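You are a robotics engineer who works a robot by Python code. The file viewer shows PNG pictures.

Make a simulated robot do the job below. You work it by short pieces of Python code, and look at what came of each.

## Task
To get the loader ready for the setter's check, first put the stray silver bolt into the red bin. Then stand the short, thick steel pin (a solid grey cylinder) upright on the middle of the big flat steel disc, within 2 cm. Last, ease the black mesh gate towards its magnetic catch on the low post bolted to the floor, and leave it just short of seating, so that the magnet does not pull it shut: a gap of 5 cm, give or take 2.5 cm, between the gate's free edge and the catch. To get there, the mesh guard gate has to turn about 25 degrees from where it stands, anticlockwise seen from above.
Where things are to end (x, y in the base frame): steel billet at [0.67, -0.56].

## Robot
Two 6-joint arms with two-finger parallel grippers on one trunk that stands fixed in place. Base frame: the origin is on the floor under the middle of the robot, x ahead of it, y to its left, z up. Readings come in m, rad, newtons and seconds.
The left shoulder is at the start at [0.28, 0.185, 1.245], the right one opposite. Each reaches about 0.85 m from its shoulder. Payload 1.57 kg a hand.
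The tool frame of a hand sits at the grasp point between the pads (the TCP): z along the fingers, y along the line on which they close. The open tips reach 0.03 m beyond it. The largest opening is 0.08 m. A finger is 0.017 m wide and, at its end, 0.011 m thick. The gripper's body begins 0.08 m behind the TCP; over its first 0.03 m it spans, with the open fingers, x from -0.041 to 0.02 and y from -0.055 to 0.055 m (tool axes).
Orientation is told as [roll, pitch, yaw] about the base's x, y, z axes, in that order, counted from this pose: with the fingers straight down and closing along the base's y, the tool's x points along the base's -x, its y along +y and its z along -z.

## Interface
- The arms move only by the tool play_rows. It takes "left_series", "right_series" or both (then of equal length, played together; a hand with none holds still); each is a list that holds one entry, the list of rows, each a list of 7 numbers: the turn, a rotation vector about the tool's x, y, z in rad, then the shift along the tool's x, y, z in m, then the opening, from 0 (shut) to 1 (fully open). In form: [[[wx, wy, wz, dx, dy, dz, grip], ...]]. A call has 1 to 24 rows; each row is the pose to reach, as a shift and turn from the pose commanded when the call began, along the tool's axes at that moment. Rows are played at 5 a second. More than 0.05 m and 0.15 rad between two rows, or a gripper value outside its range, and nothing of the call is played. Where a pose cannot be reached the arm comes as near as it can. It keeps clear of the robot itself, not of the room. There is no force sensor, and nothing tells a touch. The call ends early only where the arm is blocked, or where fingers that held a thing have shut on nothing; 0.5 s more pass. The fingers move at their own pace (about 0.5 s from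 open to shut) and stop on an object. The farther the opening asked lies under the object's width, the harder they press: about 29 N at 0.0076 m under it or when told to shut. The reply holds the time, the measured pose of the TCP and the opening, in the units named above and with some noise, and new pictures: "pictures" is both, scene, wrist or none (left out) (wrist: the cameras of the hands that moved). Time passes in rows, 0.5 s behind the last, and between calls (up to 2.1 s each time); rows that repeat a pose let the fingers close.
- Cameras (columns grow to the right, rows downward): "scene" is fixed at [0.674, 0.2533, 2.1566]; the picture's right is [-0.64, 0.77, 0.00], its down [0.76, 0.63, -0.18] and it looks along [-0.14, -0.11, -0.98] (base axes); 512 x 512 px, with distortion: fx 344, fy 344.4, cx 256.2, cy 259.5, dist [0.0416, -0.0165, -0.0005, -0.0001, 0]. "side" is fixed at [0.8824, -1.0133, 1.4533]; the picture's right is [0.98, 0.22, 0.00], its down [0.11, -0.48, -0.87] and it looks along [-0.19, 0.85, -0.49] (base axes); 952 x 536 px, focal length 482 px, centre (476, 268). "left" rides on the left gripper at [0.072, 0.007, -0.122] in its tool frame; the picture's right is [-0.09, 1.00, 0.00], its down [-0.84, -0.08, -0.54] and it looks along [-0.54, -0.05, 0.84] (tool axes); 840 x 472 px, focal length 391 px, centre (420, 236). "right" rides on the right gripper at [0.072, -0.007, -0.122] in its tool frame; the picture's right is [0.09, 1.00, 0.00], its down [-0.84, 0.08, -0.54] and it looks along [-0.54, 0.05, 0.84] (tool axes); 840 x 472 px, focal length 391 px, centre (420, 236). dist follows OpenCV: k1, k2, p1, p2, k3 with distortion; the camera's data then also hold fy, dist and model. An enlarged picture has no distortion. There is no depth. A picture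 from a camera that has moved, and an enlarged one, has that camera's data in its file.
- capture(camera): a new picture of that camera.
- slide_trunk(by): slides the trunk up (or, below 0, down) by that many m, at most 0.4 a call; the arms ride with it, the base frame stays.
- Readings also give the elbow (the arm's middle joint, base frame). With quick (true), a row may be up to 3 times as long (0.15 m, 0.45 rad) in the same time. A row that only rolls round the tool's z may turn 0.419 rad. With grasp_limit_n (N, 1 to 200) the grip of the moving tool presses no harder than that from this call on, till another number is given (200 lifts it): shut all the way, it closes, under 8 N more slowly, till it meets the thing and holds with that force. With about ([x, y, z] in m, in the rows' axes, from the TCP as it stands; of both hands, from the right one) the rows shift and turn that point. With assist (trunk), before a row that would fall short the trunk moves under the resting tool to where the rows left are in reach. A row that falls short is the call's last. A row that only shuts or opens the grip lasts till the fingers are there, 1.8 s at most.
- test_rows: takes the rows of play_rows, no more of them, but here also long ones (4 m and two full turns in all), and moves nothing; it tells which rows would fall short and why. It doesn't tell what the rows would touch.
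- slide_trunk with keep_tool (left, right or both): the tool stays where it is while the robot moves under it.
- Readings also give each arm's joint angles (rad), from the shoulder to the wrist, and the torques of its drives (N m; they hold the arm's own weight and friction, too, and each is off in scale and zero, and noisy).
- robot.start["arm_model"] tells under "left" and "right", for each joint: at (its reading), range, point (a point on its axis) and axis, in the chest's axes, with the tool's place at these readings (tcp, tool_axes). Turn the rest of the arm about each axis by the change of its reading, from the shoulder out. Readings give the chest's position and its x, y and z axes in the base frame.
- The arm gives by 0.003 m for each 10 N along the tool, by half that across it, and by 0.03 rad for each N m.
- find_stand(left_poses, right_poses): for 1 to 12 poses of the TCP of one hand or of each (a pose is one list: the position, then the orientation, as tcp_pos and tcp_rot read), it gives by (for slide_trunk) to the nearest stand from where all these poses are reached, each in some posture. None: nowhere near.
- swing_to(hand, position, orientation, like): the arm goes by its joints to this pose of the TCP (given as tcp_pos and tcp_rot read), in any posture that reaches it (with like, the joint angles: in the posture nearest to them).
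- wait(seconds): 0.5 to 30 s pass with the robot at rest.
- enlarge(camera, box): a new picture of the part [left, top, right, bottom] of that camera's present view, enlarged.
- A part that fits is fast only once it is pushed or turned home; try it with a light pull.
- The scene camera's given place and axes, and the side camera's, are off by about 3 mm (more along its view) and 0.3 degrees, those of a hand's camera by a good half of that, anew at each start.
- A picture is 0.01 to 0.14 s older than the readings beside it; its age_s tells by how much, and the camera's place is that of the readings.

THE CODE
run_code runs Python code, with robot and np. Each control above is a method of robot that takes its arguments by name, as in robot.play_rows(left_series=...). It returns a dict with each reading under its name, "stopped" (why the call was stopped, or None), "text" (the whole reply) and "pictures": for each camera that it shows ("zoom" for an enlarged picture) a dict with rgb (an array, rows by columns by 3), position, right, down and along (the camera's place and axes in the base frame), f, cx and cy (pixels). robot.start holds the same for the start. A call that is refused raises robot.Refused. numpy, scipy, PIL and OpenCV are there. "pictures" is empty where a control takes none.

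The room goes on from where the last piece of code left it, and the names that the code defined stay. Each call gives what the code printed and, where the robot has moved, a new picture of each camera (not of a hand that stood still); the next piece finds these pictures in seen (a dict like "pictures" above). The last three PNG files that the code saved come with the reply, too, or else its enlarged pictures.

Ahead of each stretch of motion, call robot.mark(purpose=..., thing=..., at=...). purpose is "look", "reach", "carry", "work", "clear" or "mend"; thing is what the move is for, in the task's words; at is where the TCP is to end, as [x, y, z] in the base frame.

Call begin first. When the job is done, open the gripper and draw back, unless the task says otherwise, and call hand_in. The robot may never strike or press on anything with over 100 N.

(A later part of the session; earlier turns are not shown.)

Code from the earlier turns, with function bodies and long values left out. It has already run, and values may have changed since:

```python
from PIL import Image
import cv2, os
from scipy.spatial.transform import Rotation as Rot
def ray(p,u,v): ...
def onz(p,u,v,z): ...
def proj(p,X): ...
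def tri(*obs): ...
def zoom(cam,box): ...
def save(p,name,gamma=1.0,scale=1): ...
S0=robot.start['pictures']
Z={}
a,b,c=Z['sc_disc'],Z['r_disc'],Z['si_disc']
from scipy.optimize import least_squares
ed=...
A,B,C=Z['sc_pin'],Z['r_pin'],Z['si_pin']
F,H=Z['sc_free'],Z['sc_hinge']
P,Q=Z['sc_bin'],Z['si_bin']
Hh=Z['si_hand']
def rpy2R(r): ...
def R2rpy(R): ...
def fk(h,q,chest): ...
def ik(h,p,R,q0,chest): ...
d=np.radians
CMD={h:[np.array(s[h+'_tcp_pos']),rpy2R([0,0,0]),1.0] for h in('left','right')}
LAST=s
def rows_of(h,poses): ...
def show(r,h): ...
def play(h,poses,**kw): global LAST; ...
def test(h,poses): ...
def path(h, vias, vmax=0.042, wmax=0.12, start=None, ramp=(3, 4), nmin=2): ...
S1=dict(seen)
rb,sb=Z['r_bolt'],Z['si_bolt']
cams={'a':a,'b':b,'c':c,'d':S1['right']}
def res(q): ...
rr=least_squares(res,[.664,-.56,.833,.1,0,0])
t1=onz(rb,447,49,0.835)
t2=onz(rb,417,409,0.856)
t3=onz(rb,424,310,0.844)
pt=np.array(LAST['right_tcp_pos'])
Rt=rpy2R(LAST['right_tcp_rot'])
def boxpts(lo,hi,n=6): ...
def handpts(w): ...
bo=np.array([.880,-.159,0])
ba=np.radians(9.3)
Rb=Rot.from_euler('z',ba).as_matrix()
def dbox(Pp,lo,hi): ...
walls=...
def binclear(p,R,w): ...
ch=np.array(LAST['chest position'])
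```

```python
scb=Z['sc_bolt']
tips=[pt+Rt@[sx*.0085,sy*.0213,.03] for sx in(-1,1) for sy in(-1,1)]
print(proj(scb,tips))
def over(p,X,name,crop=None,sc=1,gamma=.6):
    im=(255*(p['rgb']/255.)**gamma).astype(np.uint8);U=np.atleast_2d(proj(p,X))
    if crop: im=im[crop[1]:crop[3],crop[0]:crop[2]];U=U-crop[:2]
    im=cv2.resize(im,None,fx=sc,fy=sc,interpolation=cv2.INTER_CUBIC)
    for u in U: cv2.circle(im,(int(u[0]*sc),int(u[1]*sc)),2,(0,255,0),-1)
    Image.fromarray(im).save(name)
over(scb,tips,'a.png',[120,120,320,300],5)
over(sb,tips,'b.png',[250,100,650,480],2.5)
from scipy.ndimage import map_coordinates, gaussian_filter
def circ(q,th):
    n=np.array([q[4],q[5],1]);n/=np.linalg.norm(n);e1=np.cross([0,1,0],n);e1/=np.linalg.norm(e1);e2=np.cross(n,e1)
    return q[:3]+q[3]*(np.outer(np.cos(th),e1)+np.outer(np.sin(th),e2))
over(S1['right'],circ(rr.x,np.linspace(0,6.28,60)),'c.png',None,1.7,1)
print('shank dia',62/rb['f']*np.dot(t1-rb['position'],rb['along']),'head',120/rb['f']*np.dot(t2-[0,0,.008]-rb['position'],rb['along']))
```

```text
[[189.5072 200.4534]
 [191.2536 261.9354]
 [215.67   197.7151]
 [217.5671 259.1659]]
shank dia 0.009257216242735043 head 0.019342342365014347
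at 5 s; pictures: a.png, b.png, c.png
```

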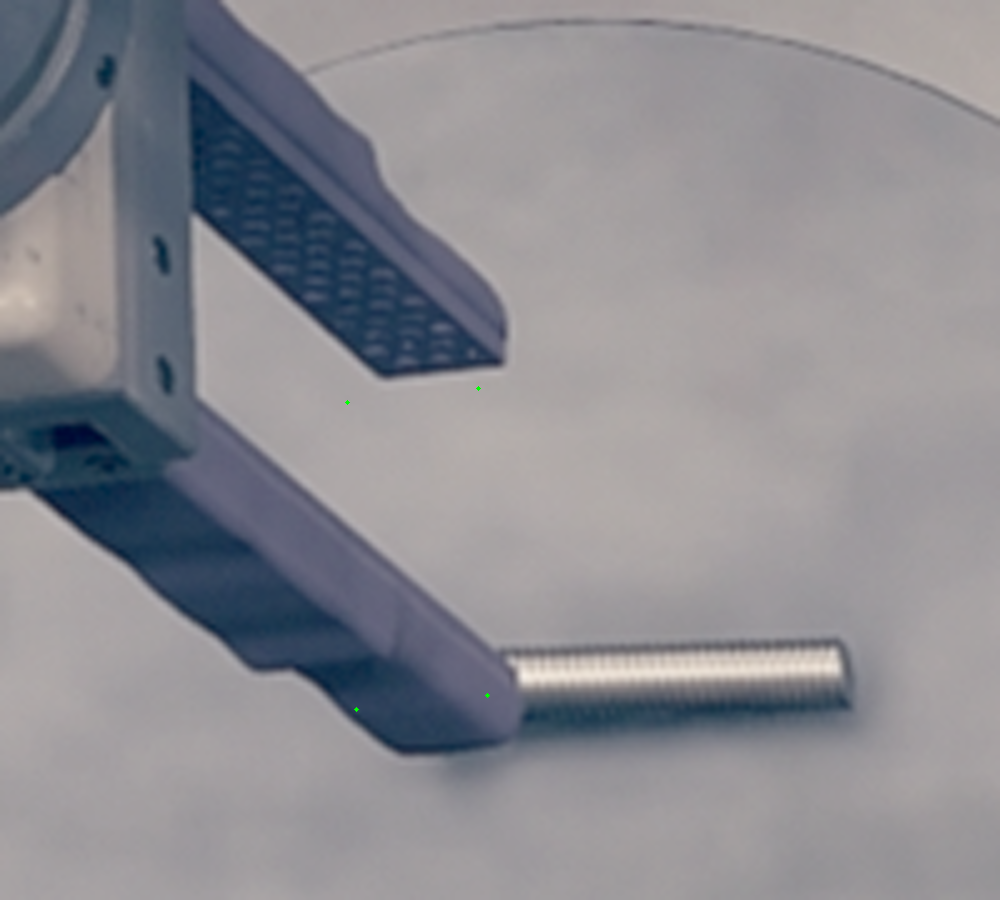

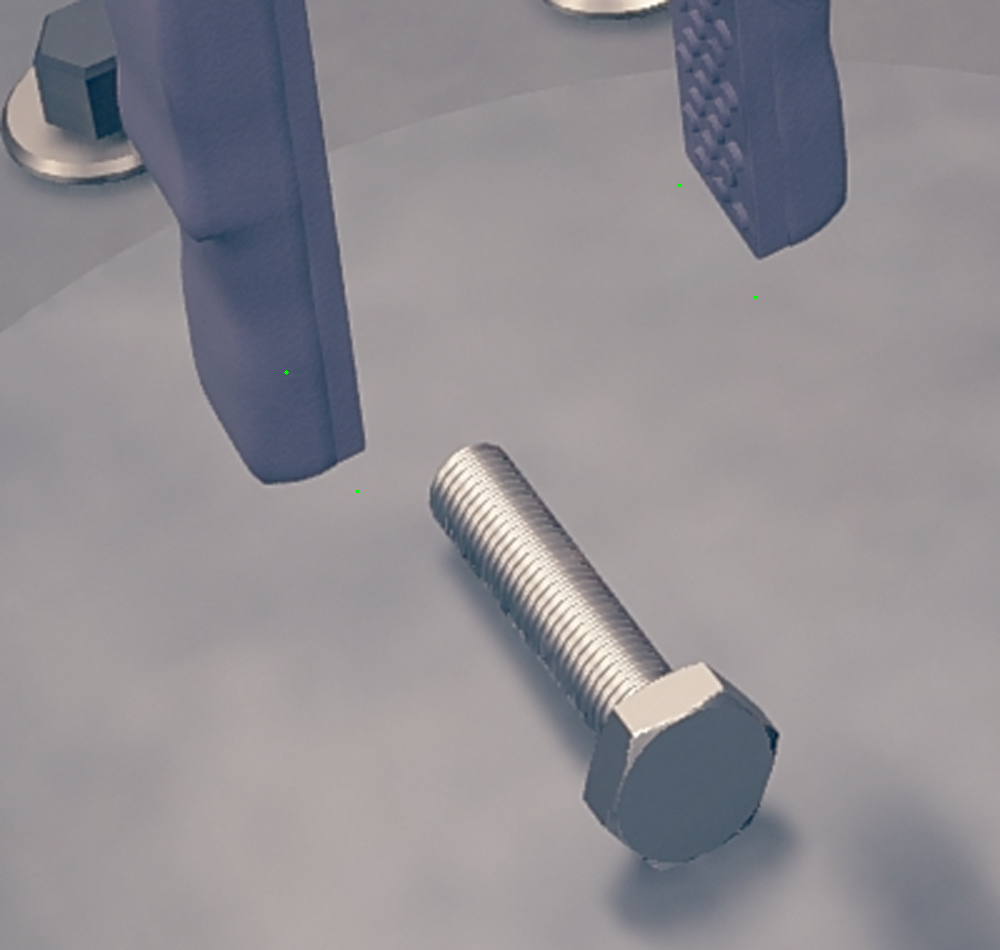

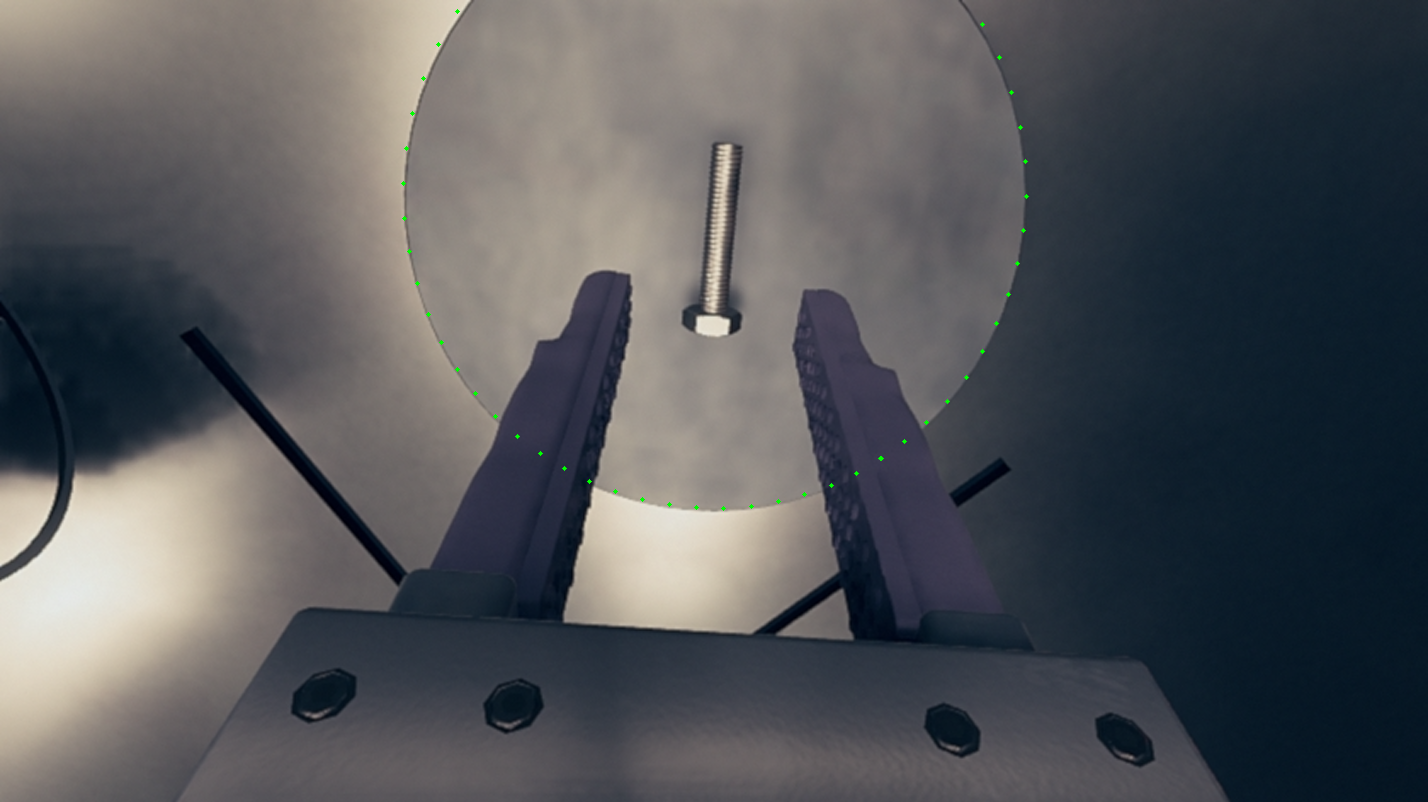

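```python
for k,v in Z.items(): v['cam']={'sc':'scene','si':'side','r':'right','l':'left'}[k.split('_')[0]]
for SS in(S0,S1):
    for k in SS: SS[k]['cam']=k
CN=['scene','side','right','left'];CAL=np.zeros((4,6))
def cor(p,cal=None):
    x=(CAL if cal is None else cal)[CN.index(p['cam'])];M=np.array([p['right'],p['down'],p['along']]).T
    M2=M@Rot.from_rotvec(x[3:]).as_matrix();q=dict(p);q.update(position=p['position']+M@x[:3],right=M2[:,0],down=M2[:,1],along=M2[:,2]);return q
LF,LH,ST=Z['l_foot'],Z['l_hinge'],Z['si_top']
PTS={
'tip':[(a,290,254.5),(b,424,207),(rb,447,49),(sb,438,293)],
'flat':[(rb,417,409),(b,346,287),(sb,518,379),(a,201,252)],
'hex1':[(a,471,257),(b,590,24),(c,283,17)],
'hex2':[(a,459,344),(b,685,154),(sb,496,49)],
'pintop':[(A,227,252),(B,418,321),(C,478,183),(S0['left'],114,189),(S1['left'],57.5,227)],
'slotA':[(a,128,466),(S0['right'],199,199),(c,922,260),(S1['right'],592,272)],
'slotB':[(a,161,17),(S1['right'],110,195)],
'bin0':[(P,248,45),(Q,183,249),(S0['right'],381,272),(LH,34/1.8,515/1.8)],
'bin1':[(P,435,156),(Q,151,51),(S0['right'],475,267)],
'bin3':[(P,44,359),(Q,773,269)],
'foot_o':[(F,92.5,86),(LF,349/1.5,106/1.5),(S0['right'],701,51),(C,558,108),(S1['left'],562,19)],
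'foot_i':[(F,69.5,85),(LF,283/1.5,162/1.5),(C,575,131)],
'railf':[(F,417,296),(ST,240/1.5,258/1.5)],
}
KNOWN=[(tips[0],scb,120+385/5,120+378/5),(tips[2],scb,120+503/5,120+366/5),(tips[0],sb,250+365/2.5,100+448/2.5),(tips[1],sb,250+760/2.5,100+258/2.5),(tips[3],sb,250+687/2.5,100+153/2.5),
(tips[2],rb,255,306),(tips[3],rb,597,338),
(np.array([.5534+.0085,.2536+.041,1.2437]),Hh,1038/1.5,415/1.5),(np.array([.5534-.0085,.2536+.041,1.2437]),Hh,1006/1.5,415/1.5),
(np.array([.575+.0085,-.2026+.041,1.2119]),Hh,815/1.5,685/1.5),(np.array([.575-.0085,-.2026+.041,1.2119]),Hh,772/1.5,684/1.5)]
def bundle():
    global CAL,XP
    names=list(PTS);X0=np.array([tri(*PTS[n])[0] for n in names])
    def f(x):
        cal=x[:24].reshape(4,6);X=x[24:].reshape(-1,3);o=[]
        for n,Xi in zip(names,X):
            for p,u,v in PTS[n]:
                q=cor(p,cal);dist=np.dot(Xi-q['position'],q['along'])
                o+=list((proj(q,Xi)-[u,v])/p['f']*dist/np.hypot(.0007,dist*(.002 if p['cam'] in('left','right') else .0008)))
        for Xi,p,u,v in KNOWN:
            q=cor(p,cal);dist=np.dot(Xi-q['position'],q['along']);o+=list((proj(q,Xi)-[u,v])/p['f']*dist/.0012)
        sg=np.array([[.003,.003,.005,.005,.005,.005]]*2+[[.0017,.0017,.003,.003,.003,.003]]*2)
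        return np.r_[o,(cal/sg).ravel()]
    r=least_squares(f,np.r_[np.zeros(24),X0.ravel()]);CAL=r.x[:24].reshape(4,6);XP=dict(zip(names,r.x[24:].reshape(-1,3)))
    print(CAL,np.std(r.fun),np.abs(r.fun).max())
    for n in names: print(n,XP[n])
bundle()
cams={k:cor(v) for k,v in {'a':a,'b':b,'c':c,'d':S1['right']}.items()}
rr=least_squares(res,[.664,-.56,.833,.1,0,0]);print(rr.x,np.std(rr.fun))
for o in (((P,248,44),(Q,183,250)),((P,435,156),(Q,150,50)),((P,235,478),(Q,672,68)),((P,43,360),(Q,774,270)),((P,481,168),(Q,133,275)),((A,253,254),(B,416,213),(C,450,325))):
    print(tri(*[(cor(p),u,v) for p,u,v in o]))
```

```text
[[ 0.0012  0.0001 -0.0017 -0.0036 -0.0034  0.0026]
 [ 0.0011  0.0018 -0.0031 -0.0004 -0.0027 -0.0022]
 [ 0.      0.0001  0.0008 -0.0044  0.0027 -0.0031]
 [ 0.0001  0.0001  0.002   0.0013  0.0009 -0.0023]] 0.45089907111558986 1.479500232831915
tip [ 0.6412 -0.536   0.8323]
flat [ 0.6777 -0.5713  0.8518]
hex1 [ 0.5601 -0.4574  0.7988]
hex2 [ 0.6123 -0.4206  0.7996]
pintop [ 0.7219 -0.2703  0.8076]
slotA [ 0.8186 -0.5249  0.8192]
slotB [ 0.5709 -0.7326  0.8218]
bin0 [ 0.8945 -0.2333  0.8727]
bin1 [ 0.8705 -0.0877  0.8731]
bin3 [ 1.1238 -0.1951  0.8736]
foot_o [0.5892 0.619  0.1214]
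foot_i [0.6067 0.5942 0.1231]
railf [0.6157 0.6    1.3339]
[ 0.6664 -0.5601  0.8318  0.0995 -0.1101  0.0996] 0.0008773060845202364
(array([ 0.8943, -0.2332,  0.872 ]), [0.0001, 0.0001])
(array([ 0.8706, -0.0884,  0.8742]), [0.0002, 0.0002])
(array([ 1.1009, -0.0503,  0.8737]), [0.001, 0.001])
(array([ 1.1245, -0.1951,  0.8733]), [0.0003, 0.0003])
(array([ 0.8746, -0.0911,  0.7479]), [0.0006, 0.0006])
(array([ 0.7137, -0.278 ,  0.7487]), [0.0003, 0.001, 0.0008])
at 5 s; pictures: none, as the robot has not moved
```

```python
robot.mark(purpose='reach',thing='stray silver bolt',at=[0.666,-0.560,0.865])
ps=path('right',[([0.6659,-0.5599,0.865],[0,-8.4,-44],0.5)],vmax=0.02,wmax=.06,ramp=(2,3))
ps+=[(ps[-1][0],ps[-1][1],0.0)]
print(len(ps))
r=play('right',ps)
z=zoom('side',[320,410,480,500])
```

```text
7
stopped None t 7.5 [0.6654, -0.5595, 0.8652] [ -0.2  -8.2 -44.2] w 0.0082 q [0.77, 0.956, 0.0, 1.477, -0.005, 0.565, 0.003] tau [0.13, -16.71, -0.13, -2.65, -0.01, -0.15, -0.05] chest [0.2807, -0.0007, 1.1246]
at 8 s; pictures: scene, right, side, 029_zoom.png
```

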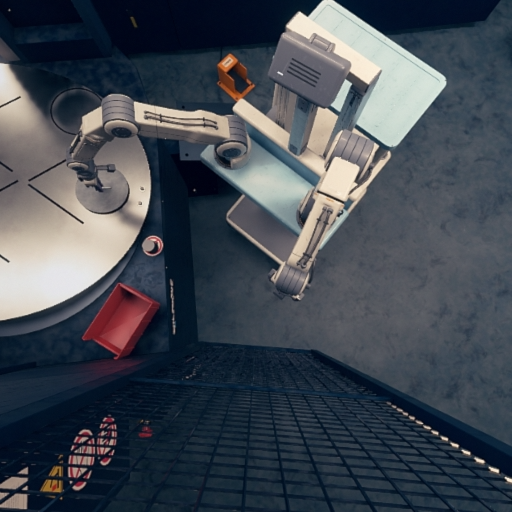

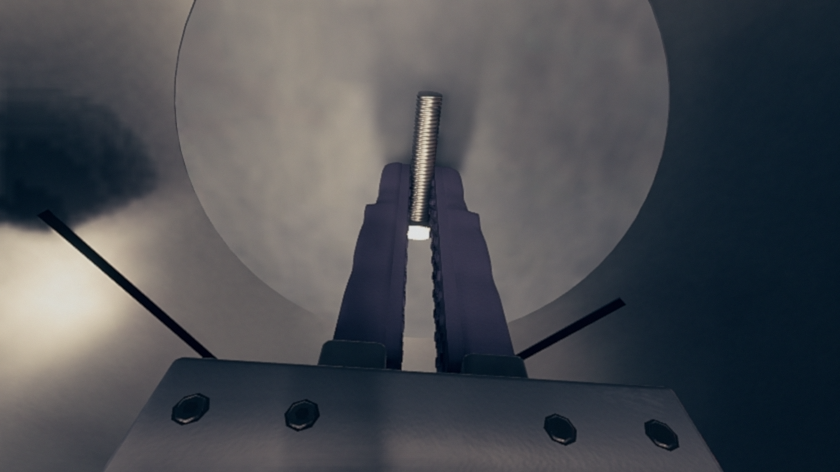

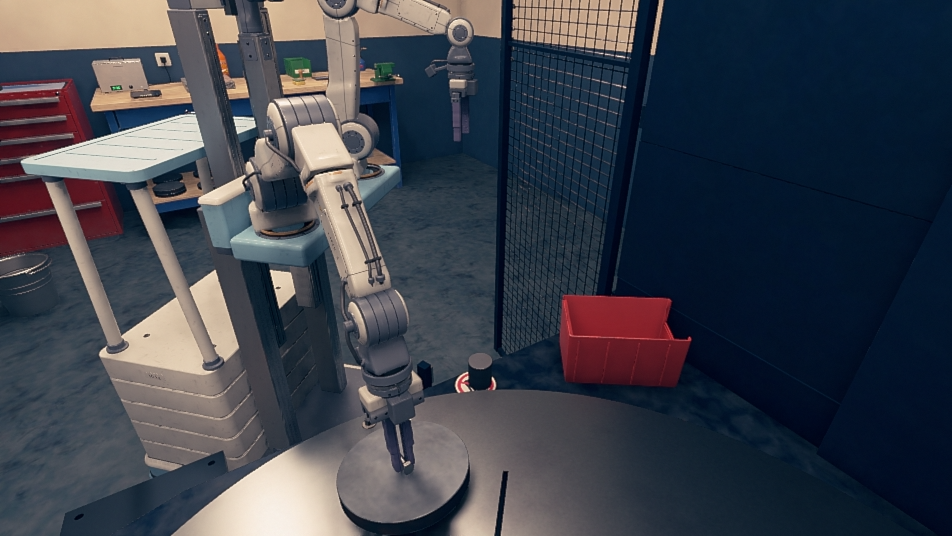

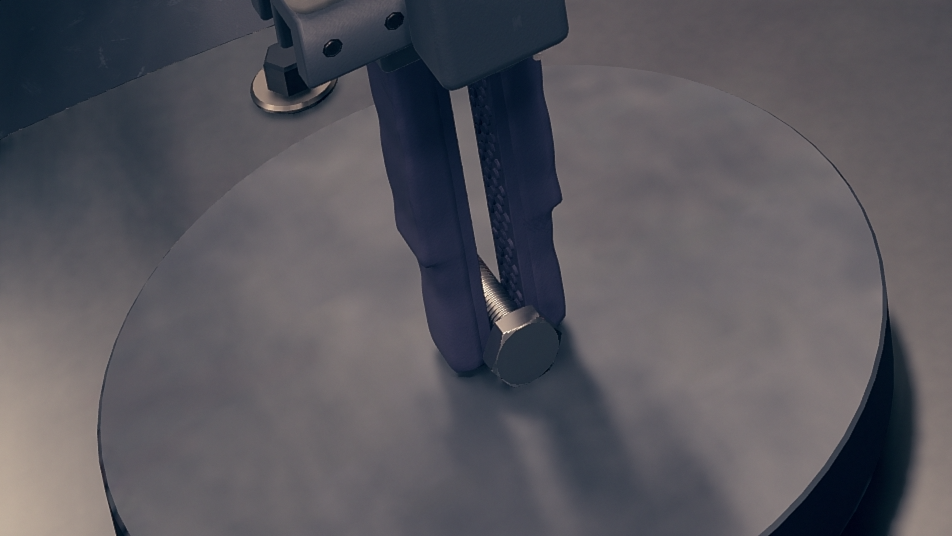

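```python
bo=np.array([.8825,-.1608,0]);Rb=Rot.from_euler('z',d(9.4)).as_matrix()
pe=bo+Rb@[.08,0,.804]
ps=path('right',[([0.675,-0.545,0.925],[0,-9,-42],0),([0.82,-0.35,0.975],[0,-15,-17],0),([pe[0]-.006,pe[1]-.003,0.945],[0,-22,9.4],0),([pe[0],pe[1],0.88],[0,-22,9.4],0),(pe,[0,-22,9.4],0)],vmax=.042,ramp=(3,6))
print(len(ps))
q=LAST['right_joint angles'];mn=1
for p,R,g in ps:
    q,e=ik('right',p,R,q,ch);bp=boxpts([-.02,-.01,.014],[.04,.01,.032])
    cl=min(binclear(p,R,.01).values());cb=min(dbox(((bp@R.T+p)-bo)@Rb,*wl) for wl in walls);mn=min(mn,cl)
    print(p,round(e,4),round(q[3],2),cl,round(cb,3))
test('right',ps)
if mn>0.011 and len(ps)<=24:
    robot.mark(purpose='carry',thing='stray silver bolt',at=[float(x) for x in pe])
    r=play('right',ps)
    z=zoom('scene',[75,275,165,365])
```

```text
21
[ 0.6662 -0.5591  0.876 ] 0.0 1.49 0.348 0.384
[ 0.6687 -0.5549  0.9004] 0.0 1.5 0.35 0.38
[ 0.6799 -0.5378  0.9321] 0.0 1.53 0.342 0.361
[ 0.7025 -0.507   0.948 ] 0.0 1.55 0.316 0.327
[ 0.7267 -0.475   0.9581] 0.0 1.56 0.279 0.289
[ 0.7514 -0.4425  0.9654] 0.0 1.55 0.24 0.25
[ 0.7762 -0.4097  0.9707] 0.0 1.53 0.202 0.212
[ 0.8008 -0.3765  0.974 ] 0.0 1.49 0.165 0.174
[ 0.825  -0.3429  0.975 ] 0.0 1.45 0.129 0.137
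[ 0.8484 -0.3086  0.9739] 0.0 1.39 0.096 0.103
[ 0.8713 -0.2741  0.9718] 0.0 1.33 0.072 0.074
[ 0.894  -0.2395  0.9687] 0.0 1.24 0.063 0.056
[ 0.9166 -0.2051  0.9641] 0.0 1.13 0.058 0.045
[ 0.9394 -0.1712  0.9569] 0.0 0.99 0.058 0.042
[ 0.958  -0.1494  0.9332] 0.0 0.84 0.054 0.043
[ 0.9611 -0.1479  0.8945] 0.0 0.81 0.048 0.038
[ 0.9614 -0.1477  0.8626] 0.0 0.78 0.048 0.038
[ 0.9614 -0.1477  0.8376] 0.0 0.75 0.031 0.038
[ 0.9614 -0.1477  0.8195] 0.0 0.71 0.017 0.021
[ 0.9614 -0.1477  0.8083] 0.0 0.69 0.014 0.01
[ 0.9614 -0.1477  0.804 ] 0.0 0.68 0.014 0.005
every row is in reach
stopped None t 12.1 [0.9599, -0.1483, 0.8032] [  0.2 -21.9   9.3] w 0.0082 q [-0.038, 1.436, 0.0, 0.684, 0.084, 0.642, -0.185] tau [0.13, -18.76, -0.13, -3.63, 0.07, -0.48, -0.05] chest [0.2808, -0.0006, 1.1246]
at 12 s; pictures: scene, right, side, 033_zoom.png
```

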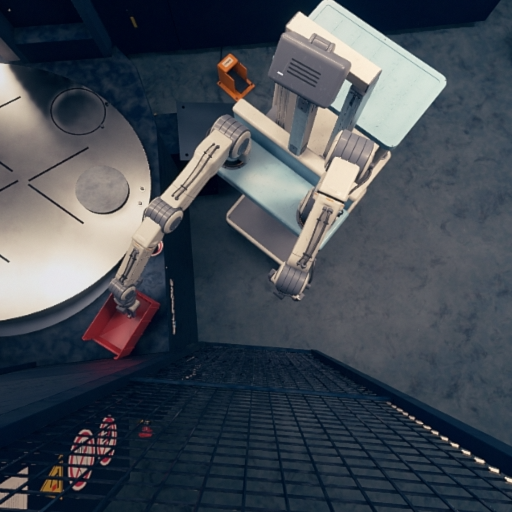

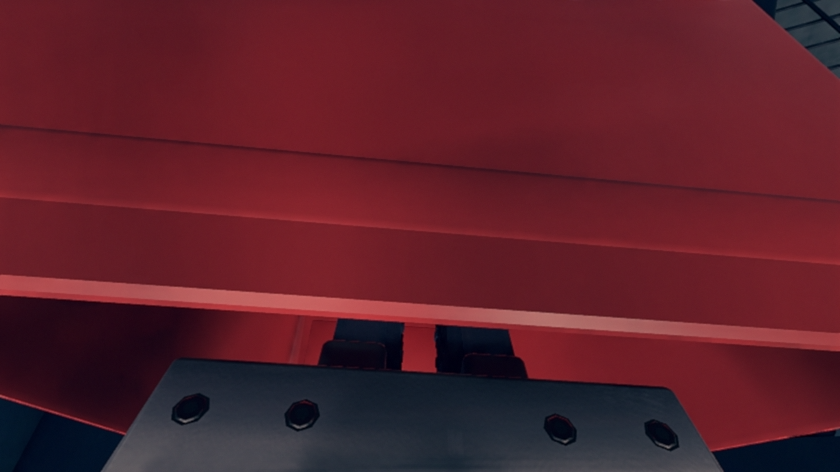

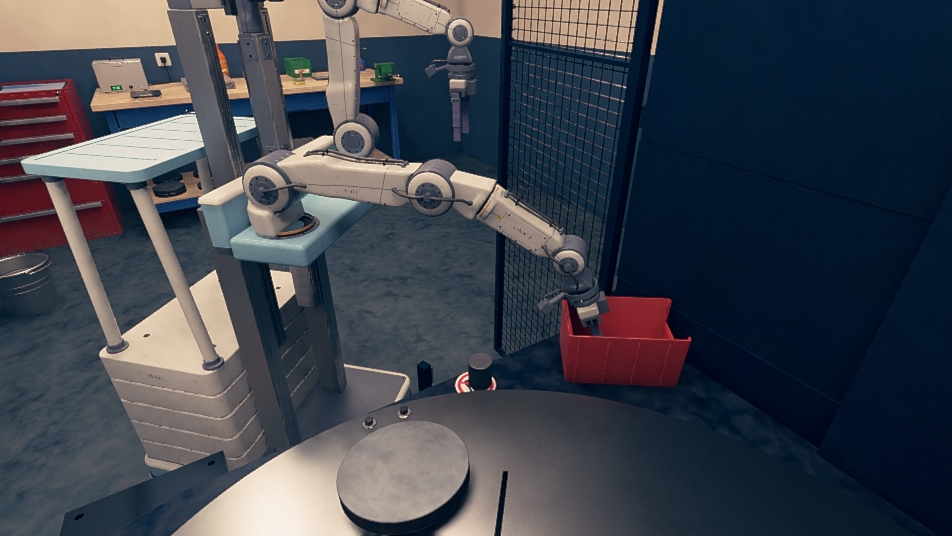

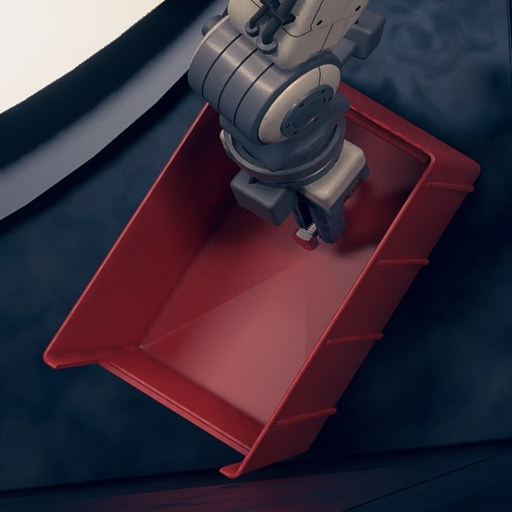

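```python
up=[0.945,-0.152,0.935]
robot.mark(purpose='clear',thing='stray silver bolt',at=up)
p0,Rr,_=CMD['right']
ps=[(p0,Rr,0.45)]+path('right',[([0.960,-0.148,0.88],[0,-22,9.4],.45),(up,[0,-21,8],.55)],start=(p0,Rr,.45),ramp=(3,2))
print([min(binclear(p,R,g*.08).values()) for p,R,g in ps])
r=play('right',ps)
# turntable edge near the pin
Ac=cor(A);nn=np.array([-.1101,.0996,1]);p00=XP['slotA']
for u,v in((222,50),(190,130),(150,205),(100,280),(50,345)):
    o,dd=ray(Ac,u,v);X=o+dd*np.dot(p00-o,nn)/np.dot(dd,nn);print(X,np.linalg.norm(X[:2]-XP['pintop'][:2]))
z=zoom('scene',[75,275,165,365])
```

```text
[np.float64(0.014), np.float64(0.014), np.float64(0.028), np.float64(0.035), np.float64(0.034), np.float64(0.037), np.float64(0.041)]
stopped None t 14.4 [0.9444, -0.1528, 0.9356] [  0.1 -21.1   8. ] w 0.0421 q [-0.035, 1.093, 0.0, 0.946, 0.058, 0.735, -0.14] tau [0.32, -17.43, -0.05, -3.64, 0.03, -0.28, -0.05] chest [0.2807, -0.0006, 1.1246]
[ 0.619  -0.3801  0.7828] 0.15050793422435196
[ 0.6756 -0.3566  0.7867] 0.09793762164669302
[ 0.732  -0.3398  0.7913] 0.07028653058495496
[ 0.7915 -0.3282  0.7967] 0.09059277077509735
[ 0.8449 -0.3216  0.8019] 0.13325244659627578
at 14 s; pictures: scene, right, side, 036_zoom.png
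```

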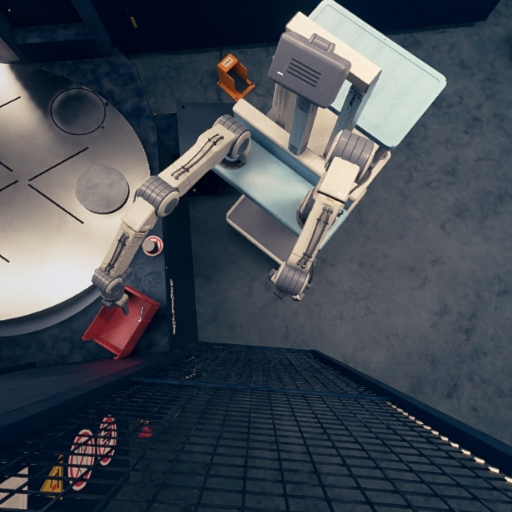

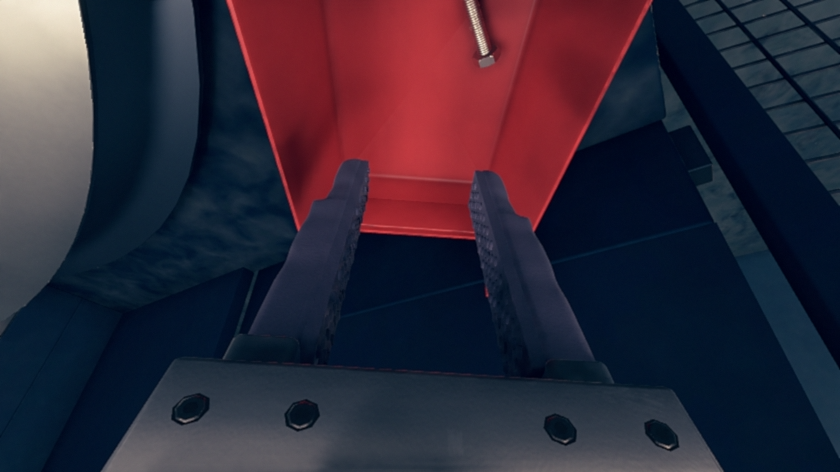

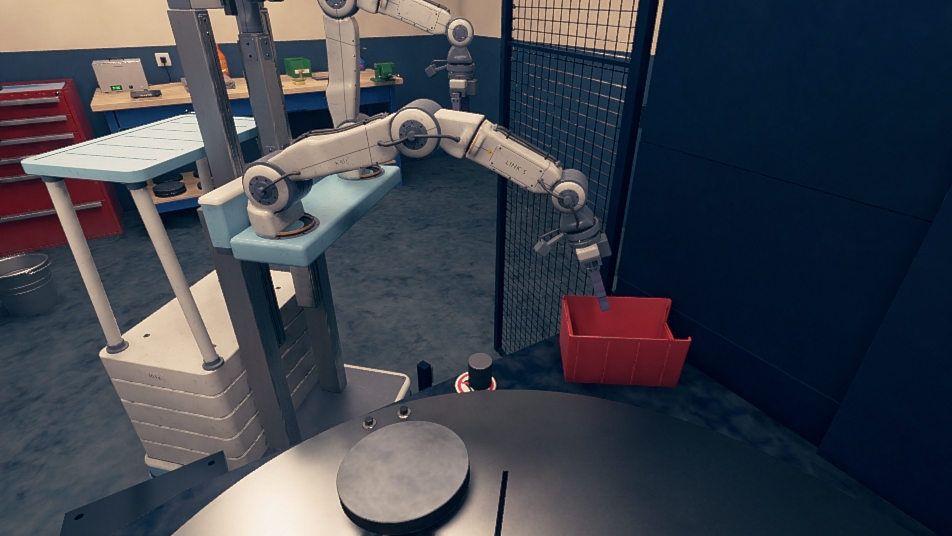

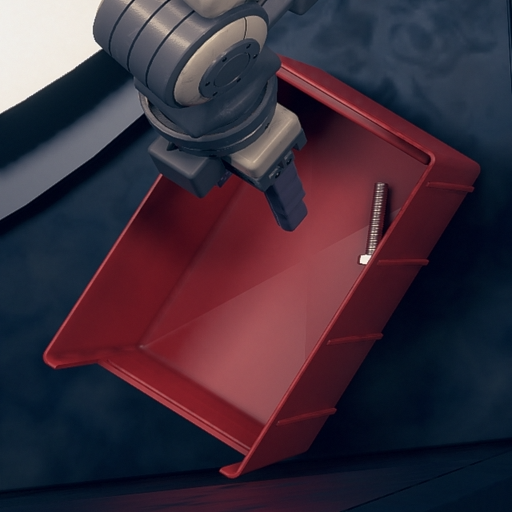

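```python
S2=dict(seen)
for k in S2:S2[k]['cam']=k
pg=[0.7218,-0.2703,0.790]
ps=path('right',[([0.84,-0.205,0.94],[0,-11,-16],.9),([0.728,-0.268,0.875],[0,0,-41],1),([pg[0],pg[1],0.835],[0,0,-42],1),(pg,[0,0,-42],1)],ramp=(2,5),vmax=.04)
q=LAST['right_joint angles']
for p,R,g in ps:
    q,e=ik('right',p,R,q,ch);fp=handpts(g*.08)['fing']@R.T+p
    dp=np.hypot(np.maximum(0,np.linalg.norm(fp[:,:2]-pg[:2],axis=1)-.025),np.maximum(0,fp[:,2]-.808)).min()
    print(p,round(e,4),min(binclear(p,R,g*.08).values()),round(dp,3))
robot.mark(purpose='reach',thing='short, thick steel pin',at=pg)
r=play('right',ps)
z=zoom('side',[400,330,560,420])
```

```text
[ 0.936  -0.1563  0.9362] 0.0 0.039 0.229
[ 0.914  -0.167   0.9383] 0.0 0.035 0.204
[ 0.888  -0.1801  0.9395] 0.0 0.033 0.174
[ 0.8619 -0.1935  0.94  ] 0.0 0.035 0.147
[ 0.8357 -0.2073  0.9399] 0.0 0.041 0.124
[ 0.8099 -0.2217  0.9345] 0.0 0.053 0.103
[ 0.7841 -0.2365  0.924 ] 0.0 0.07 0.086
[ 0.7581 -0.2515  0.9087] 0.0 0.092 0.07
[ 0.7332 -0.2655  0.8851] 0.0 0.116 0.047
[ 0.7232 -0.2698  0.8529] 0.0 0.12 0.02
[ 0.7218 -0.2703  0.826 ] 0.0 0.112 0.015
[ 0.7218 -0.2703  0.8065] 0.0 0.108 0.015
[ 0.7218 -0.2703  0.7945] 0.0 0.108 0.015
[ 0.7218 -0.2703  0.79  ] 0.0 0.108 0.015
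stopped None t 17.5 [0.7201, -0.2712, 0.79] [  0.1   0.2 -41.9] w 0.0773 q [0.194, 1.018, 0.0, 1.705, 0.003, 0.422, 0.536] tau [0.17, -14.75, -0.22, -2.09, 0.0, -0.05, -0.04] chest [0.2807, -0.0007, 1.1246]
at 18 s; pictures: scene, right, side, 039_zoom.png
```

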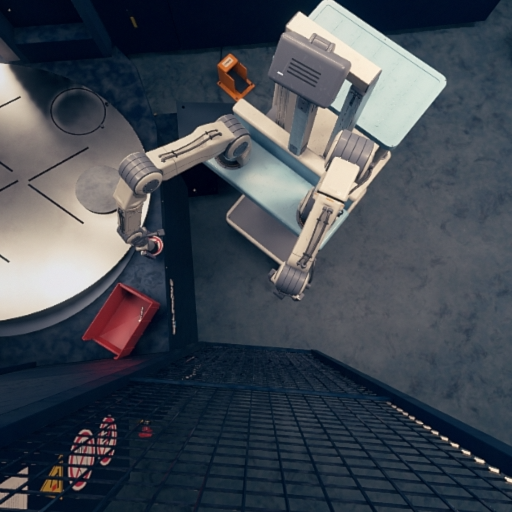

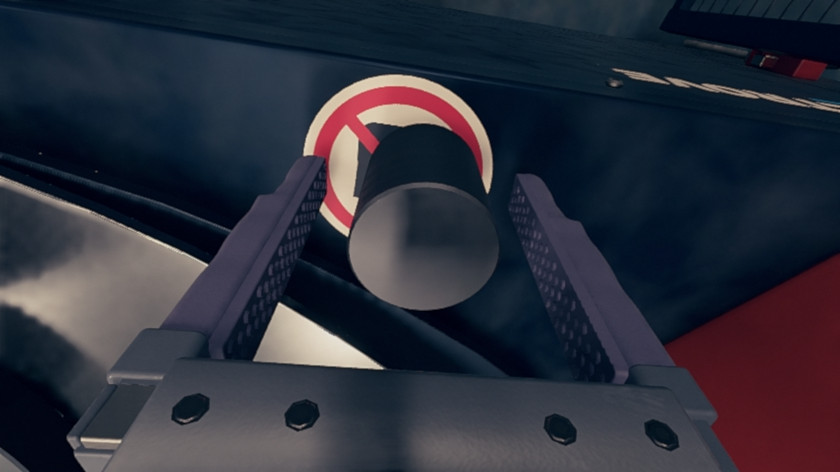

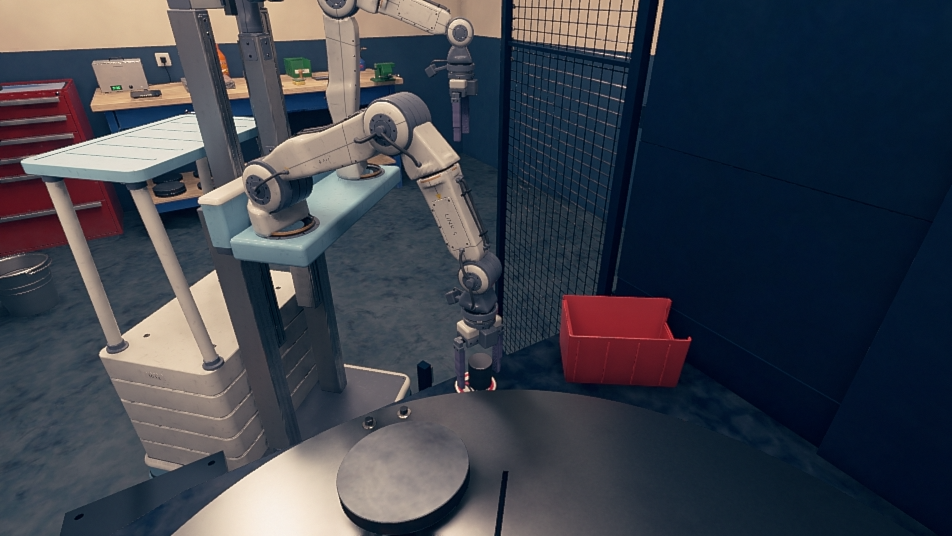

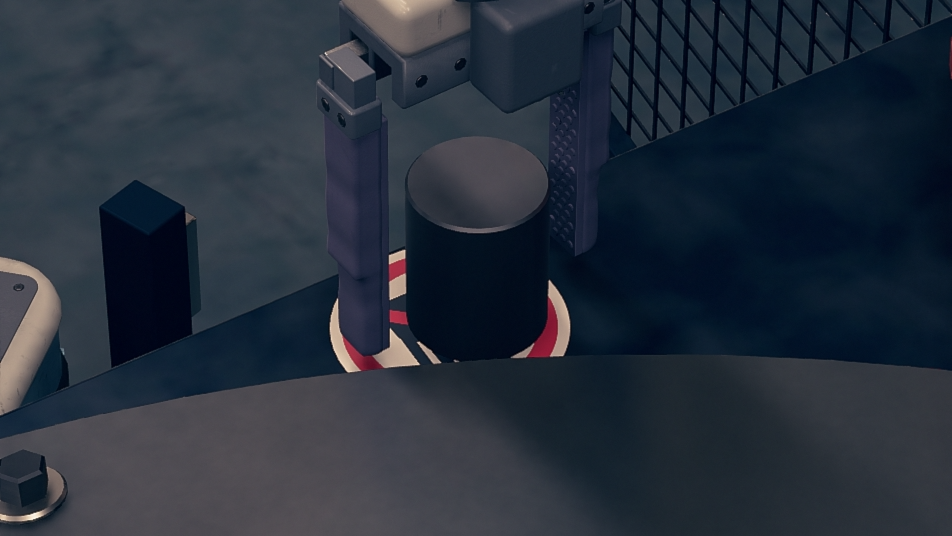

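```python
S3=dict(seen)
for k in S3:S3[k]['cam']=k
w3=cor(S3['right'])
Pp=np.array([onz(w3,u,v,0.8076)[:2] for u,v in((348,250),(499,248),(423,310),(424,184),(370,292),(478,291))])
fit=least_squares(lambda q:np.linalg.norm(Pp-q[:2],axis=1)-q[2],[*Pp.mean(0),.025]).x;print(fit)
off=rpy2R(LAST['right_tcp_rot']).T@(np.r_[fit[:2],.79]-np.array(LAST['right_tcp_pos']));print('pin in tool',off)
DC=rr.x[:3].copy();DN=np.array([rr.x[4],rr.x[5],1]);DN/=np.linalg.norm(DN);print(DC,DN,rpy2R(d([0,-8.4,-42]))[:,2])
if abs(off[0])<.004 and abs(off[1])<.004:
    p0,Rr,_=CMD['right']
    r=play('right',[(p0,Rr,0.0)],pictures='wrist');G0=r['pictures']['right']
    if 0.044<r['right_width']<0.052:
        place=DC+DN*0.0415
        robot.mark(purpose='carry',thing='short, thick steel pin',at=[float(x) for x in place])
        ps=path('right',[([0.7215,-0.272,0.86],[0,0,-42],0),([0.70,-0.38,0.92],[0,-4,-42],0),(DC+DN*.075+[.002,.012,0],[0,-8.4,-42],0),(DC+DN*.054,[0,-8.4,-42],0)],vmax=.032,ramp=(4,5))
        print(len(ps))
        for p,R,g in ps: print(p,round(float(np.dot(p+R@[0,0,.042]-DC,DN)),3))
        r=play('right',ps)
        z=zoom('side',[320,410,480,500])
```

```text
[ 0.7241 -0.2711  0.0252]
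pin in tool [-0.0029  0.0028 -0.    ]
[ 0.6664 -0.5601  0.8318] [-0.1089  0.0985  0.9892] [ 0.1086 -0.0977 -0.9893]
stopped None t 18.5 [0.7206, -0.2711, 0.79] [  0.1   0.1 -41.9] w 0.0494 q [0.194, 1.018, 0.0, 1.703, 0.003, 0.422, 0.538] tau [0.12, -15.18, -0.09, -1.79, -0.17, -0.09, 0.02] chest [0.2807, -0.0006, 1.1246]
17
[ 0.7218 -0.2703  0.7968] -0.054
[ 0.7218 -0.2704  0.8112] -0.039
[ 0.7217 -0.2709  0.8332] -0.018
[ 0.7214 -0.2724  0.8627] 0.011
[ 0.718  -0.2905  0.8862] 0.033
[ 0.7131 -0.3158  0.902 ] 0.047
[ 0.7076 -0.3434  0.9133] 0.056
[ 0.7016 -0.3724  0.9196] 0.06
[ 0.6947 -0.4019  0.9197] 0.058
[ 0.6867 -0.4312  0.9188] 0.055
[ 0.6784 -0.4603  0.9172] 0.051
[ 0.6703 -0.4894  0.9148] 0.047
[ 0.6637 -0.5163  0.9114] 0.041
[ 0.6603 -0.5374  0.907 ] 0.035
[ 0.6602 -0.5491  0.8973] 0.025
[ 0.6604 -0.5534  0.8886] 0.015
[ 0.6605 -0.5548  0.8852] 0.012
stopped None t 22.3 [0.6605, -0.5558, 0.8858] [ -0.2  -8.3 -41.9] w 0.0494 q [0.773, 0.897, 0.0, 1.52, 0.005, 0.579, -0.047] tau [0.3, -19.99, -0.09, -4.28, -0.05, -0.54, -0.02] chest [0.281, -0.0009, 1.1245]
at 22 s; pictures: scene, right, side, 043_zoom.png
```

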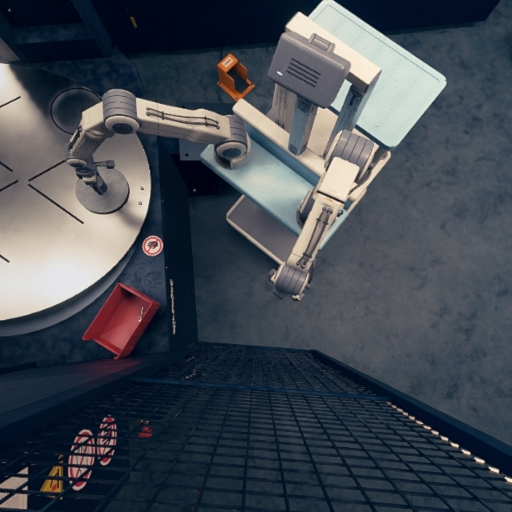

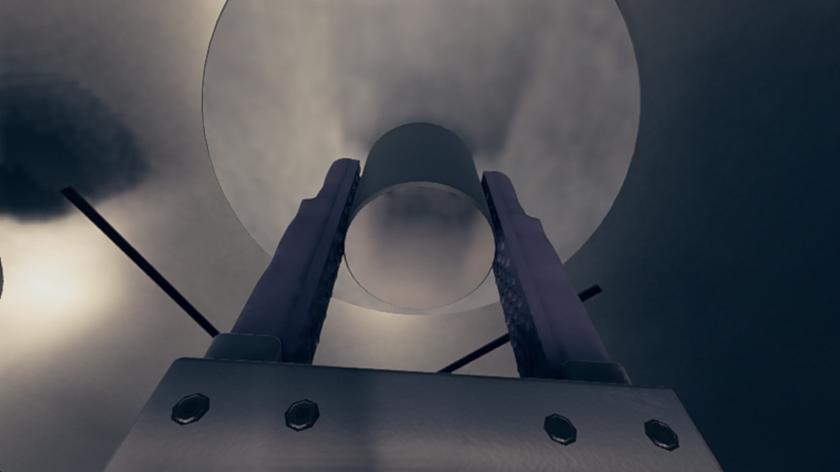

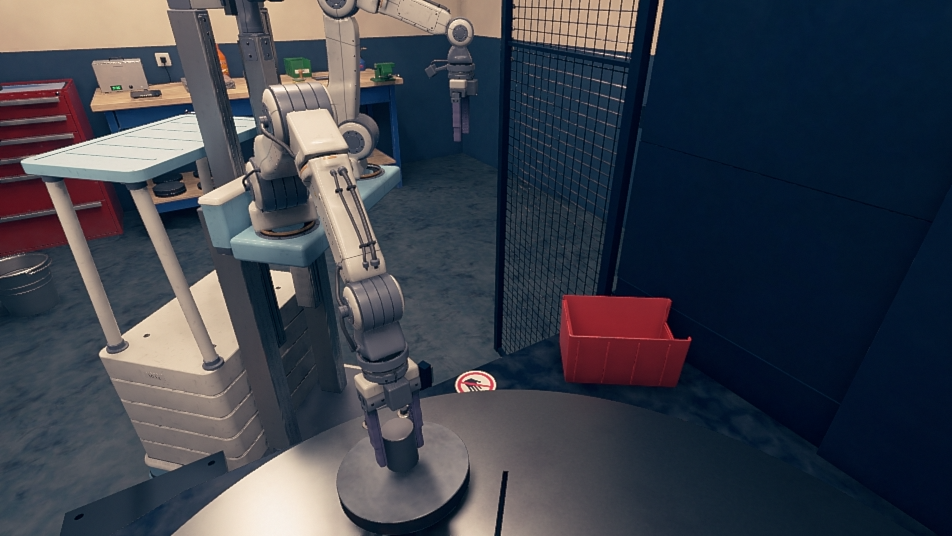

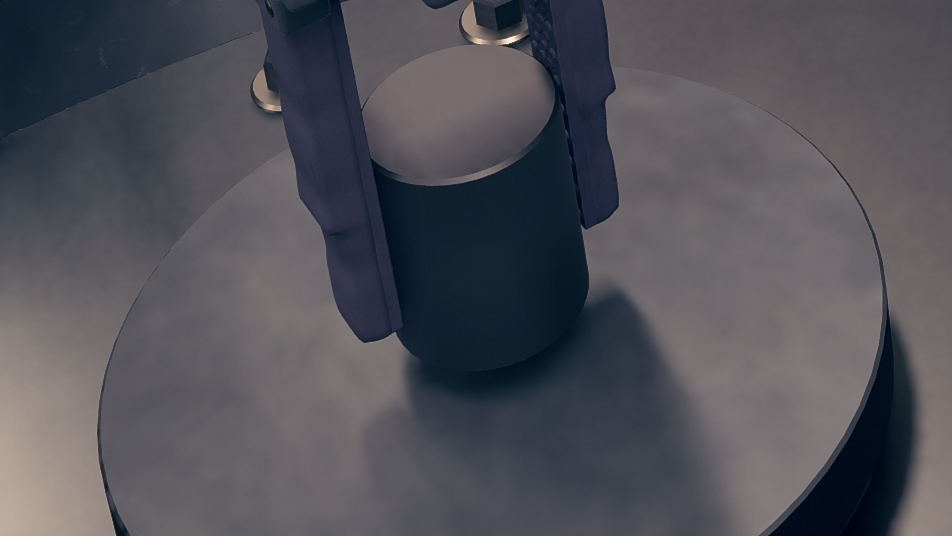

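```python
p0,Rr,_=CMD['right']
ps=[(DC+DN*h,Rr,0.0) for h in(0.049,0.0445,0.0417,0.0403)]
r=play('right',ps)
z=zoom('side',[320,410,480,500])
```

```text
stopped None t 23.3 [0.6619, -0.5574, 0.8735] [ -0.2  -8.2 -42. ] w 0.0494 q [0.773, 0.925, 0.0, 1.508, 0.003, 0.565, -0.044] tau [-0.06, -18.15, -0.15, -3.96, -0.15, -0.61, -0.04] chest [0.2808, -0.0007, 1.1247]
at 23 s; pictures: scene, right, side, 046_zoom.png
```

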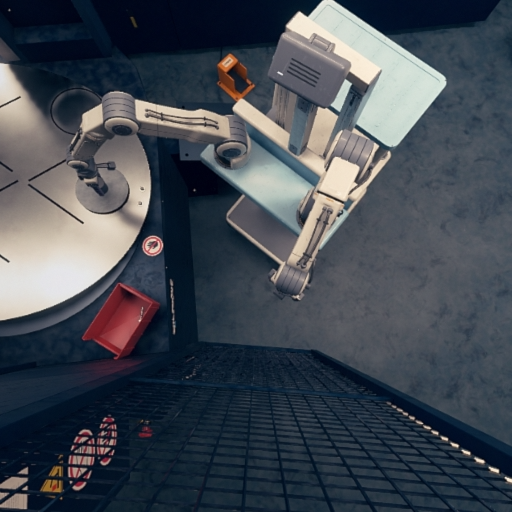

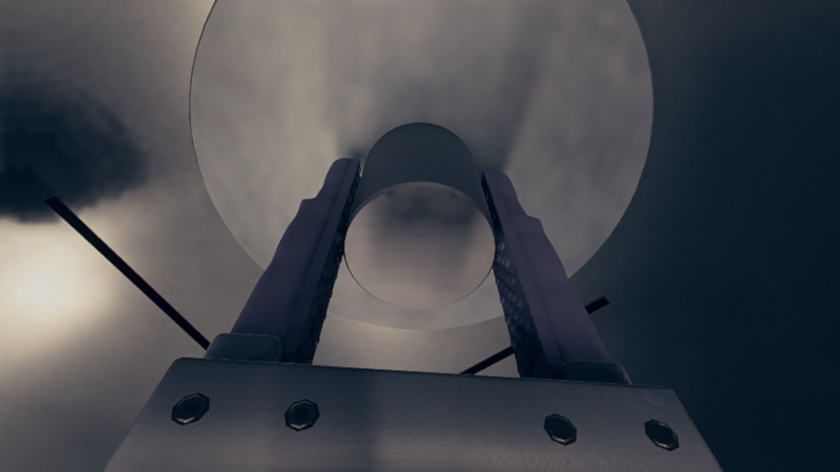

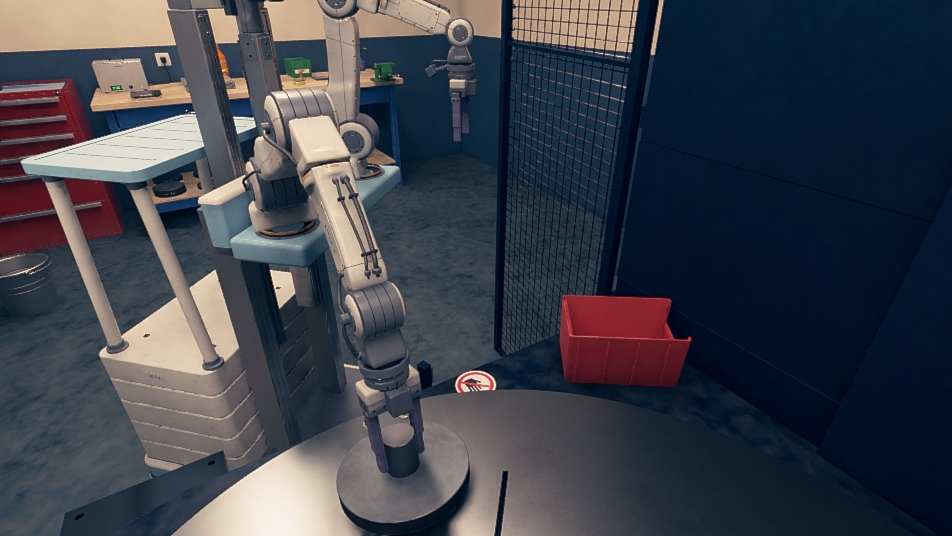

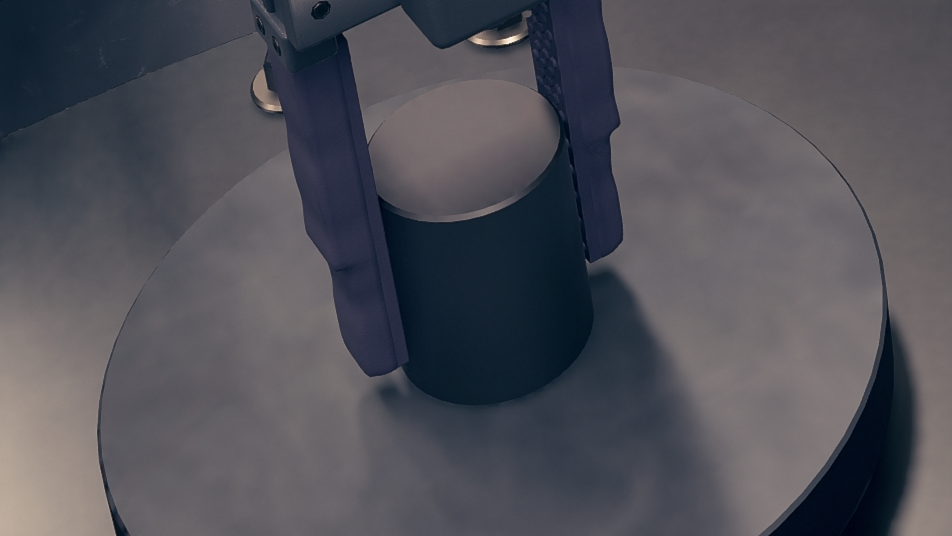

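```python
bk=[0.60,-0.49,1.0]
robot.mark(purpose='clear',thing='short, thick steel pin',at=bk)
p0,Rr,_=CMD['right']
ps=[(p0,Rr,1.0)]+path('right',[(DC+DN*.115,[0,-8.4,-42],1),(bk,[0,-5,-42],1)],start=(p0,Rr,1.),vmax=.036,ramp=(3,3))
for p,R,g in ps: print(p,Rr.T@(p-p0))
r=play('right',ps)
Z['si_placed']=zoom('side',[320,410,480,500]);Z['sc_placed']=zoom('scene',[62,145,148,231])
```

```text
[ 0.662  -0.5561  0.8717] [0. 0. 0.]
[ 0.6619 -0.5561  0.8804] [-0.0011 -0.     -0.0086]
[ 0.6608 -0.5551  0.8999] [-0.0026 -0.     -0.0281]
[ 0.6571 -0.5518  0.9298] [-0.002  -0.     -0.0585]
[ 0.6483 -0.5431  0.9596] [ 0.0059  0.0005 -0.0897]
[ 0.6313 -0.5246  0.9802] [ 0.0276  0.0029 -0.1137]
[ 0.6146 -0.5061  0.9924] [ 0.0503  0.0055 -0.1295]
[ 0.6039 -0.4943  0.9982] [ 0.0652  0.0071 -0.1375]
[ 0.6  -0.49  1.  ] [ 0.0706  0.0077 -0.1401]
stopped None t 25.9 [0.5986, -0.4894, 1.0001] [ -0.1  -5.  -41.9] w 0.0802 q [0.764, 0.489, 0.0, 1.841, 0.0, 0.724, -0.033] tau [0.17, -11.48, -0.2, -3.08, 0.09, 0.02, -0.07] chest [0.2807, -0.0007, 1.1246]
at 26 s; pictures: scene, right, side, 049_zoom.png, 050_zoom.png
```

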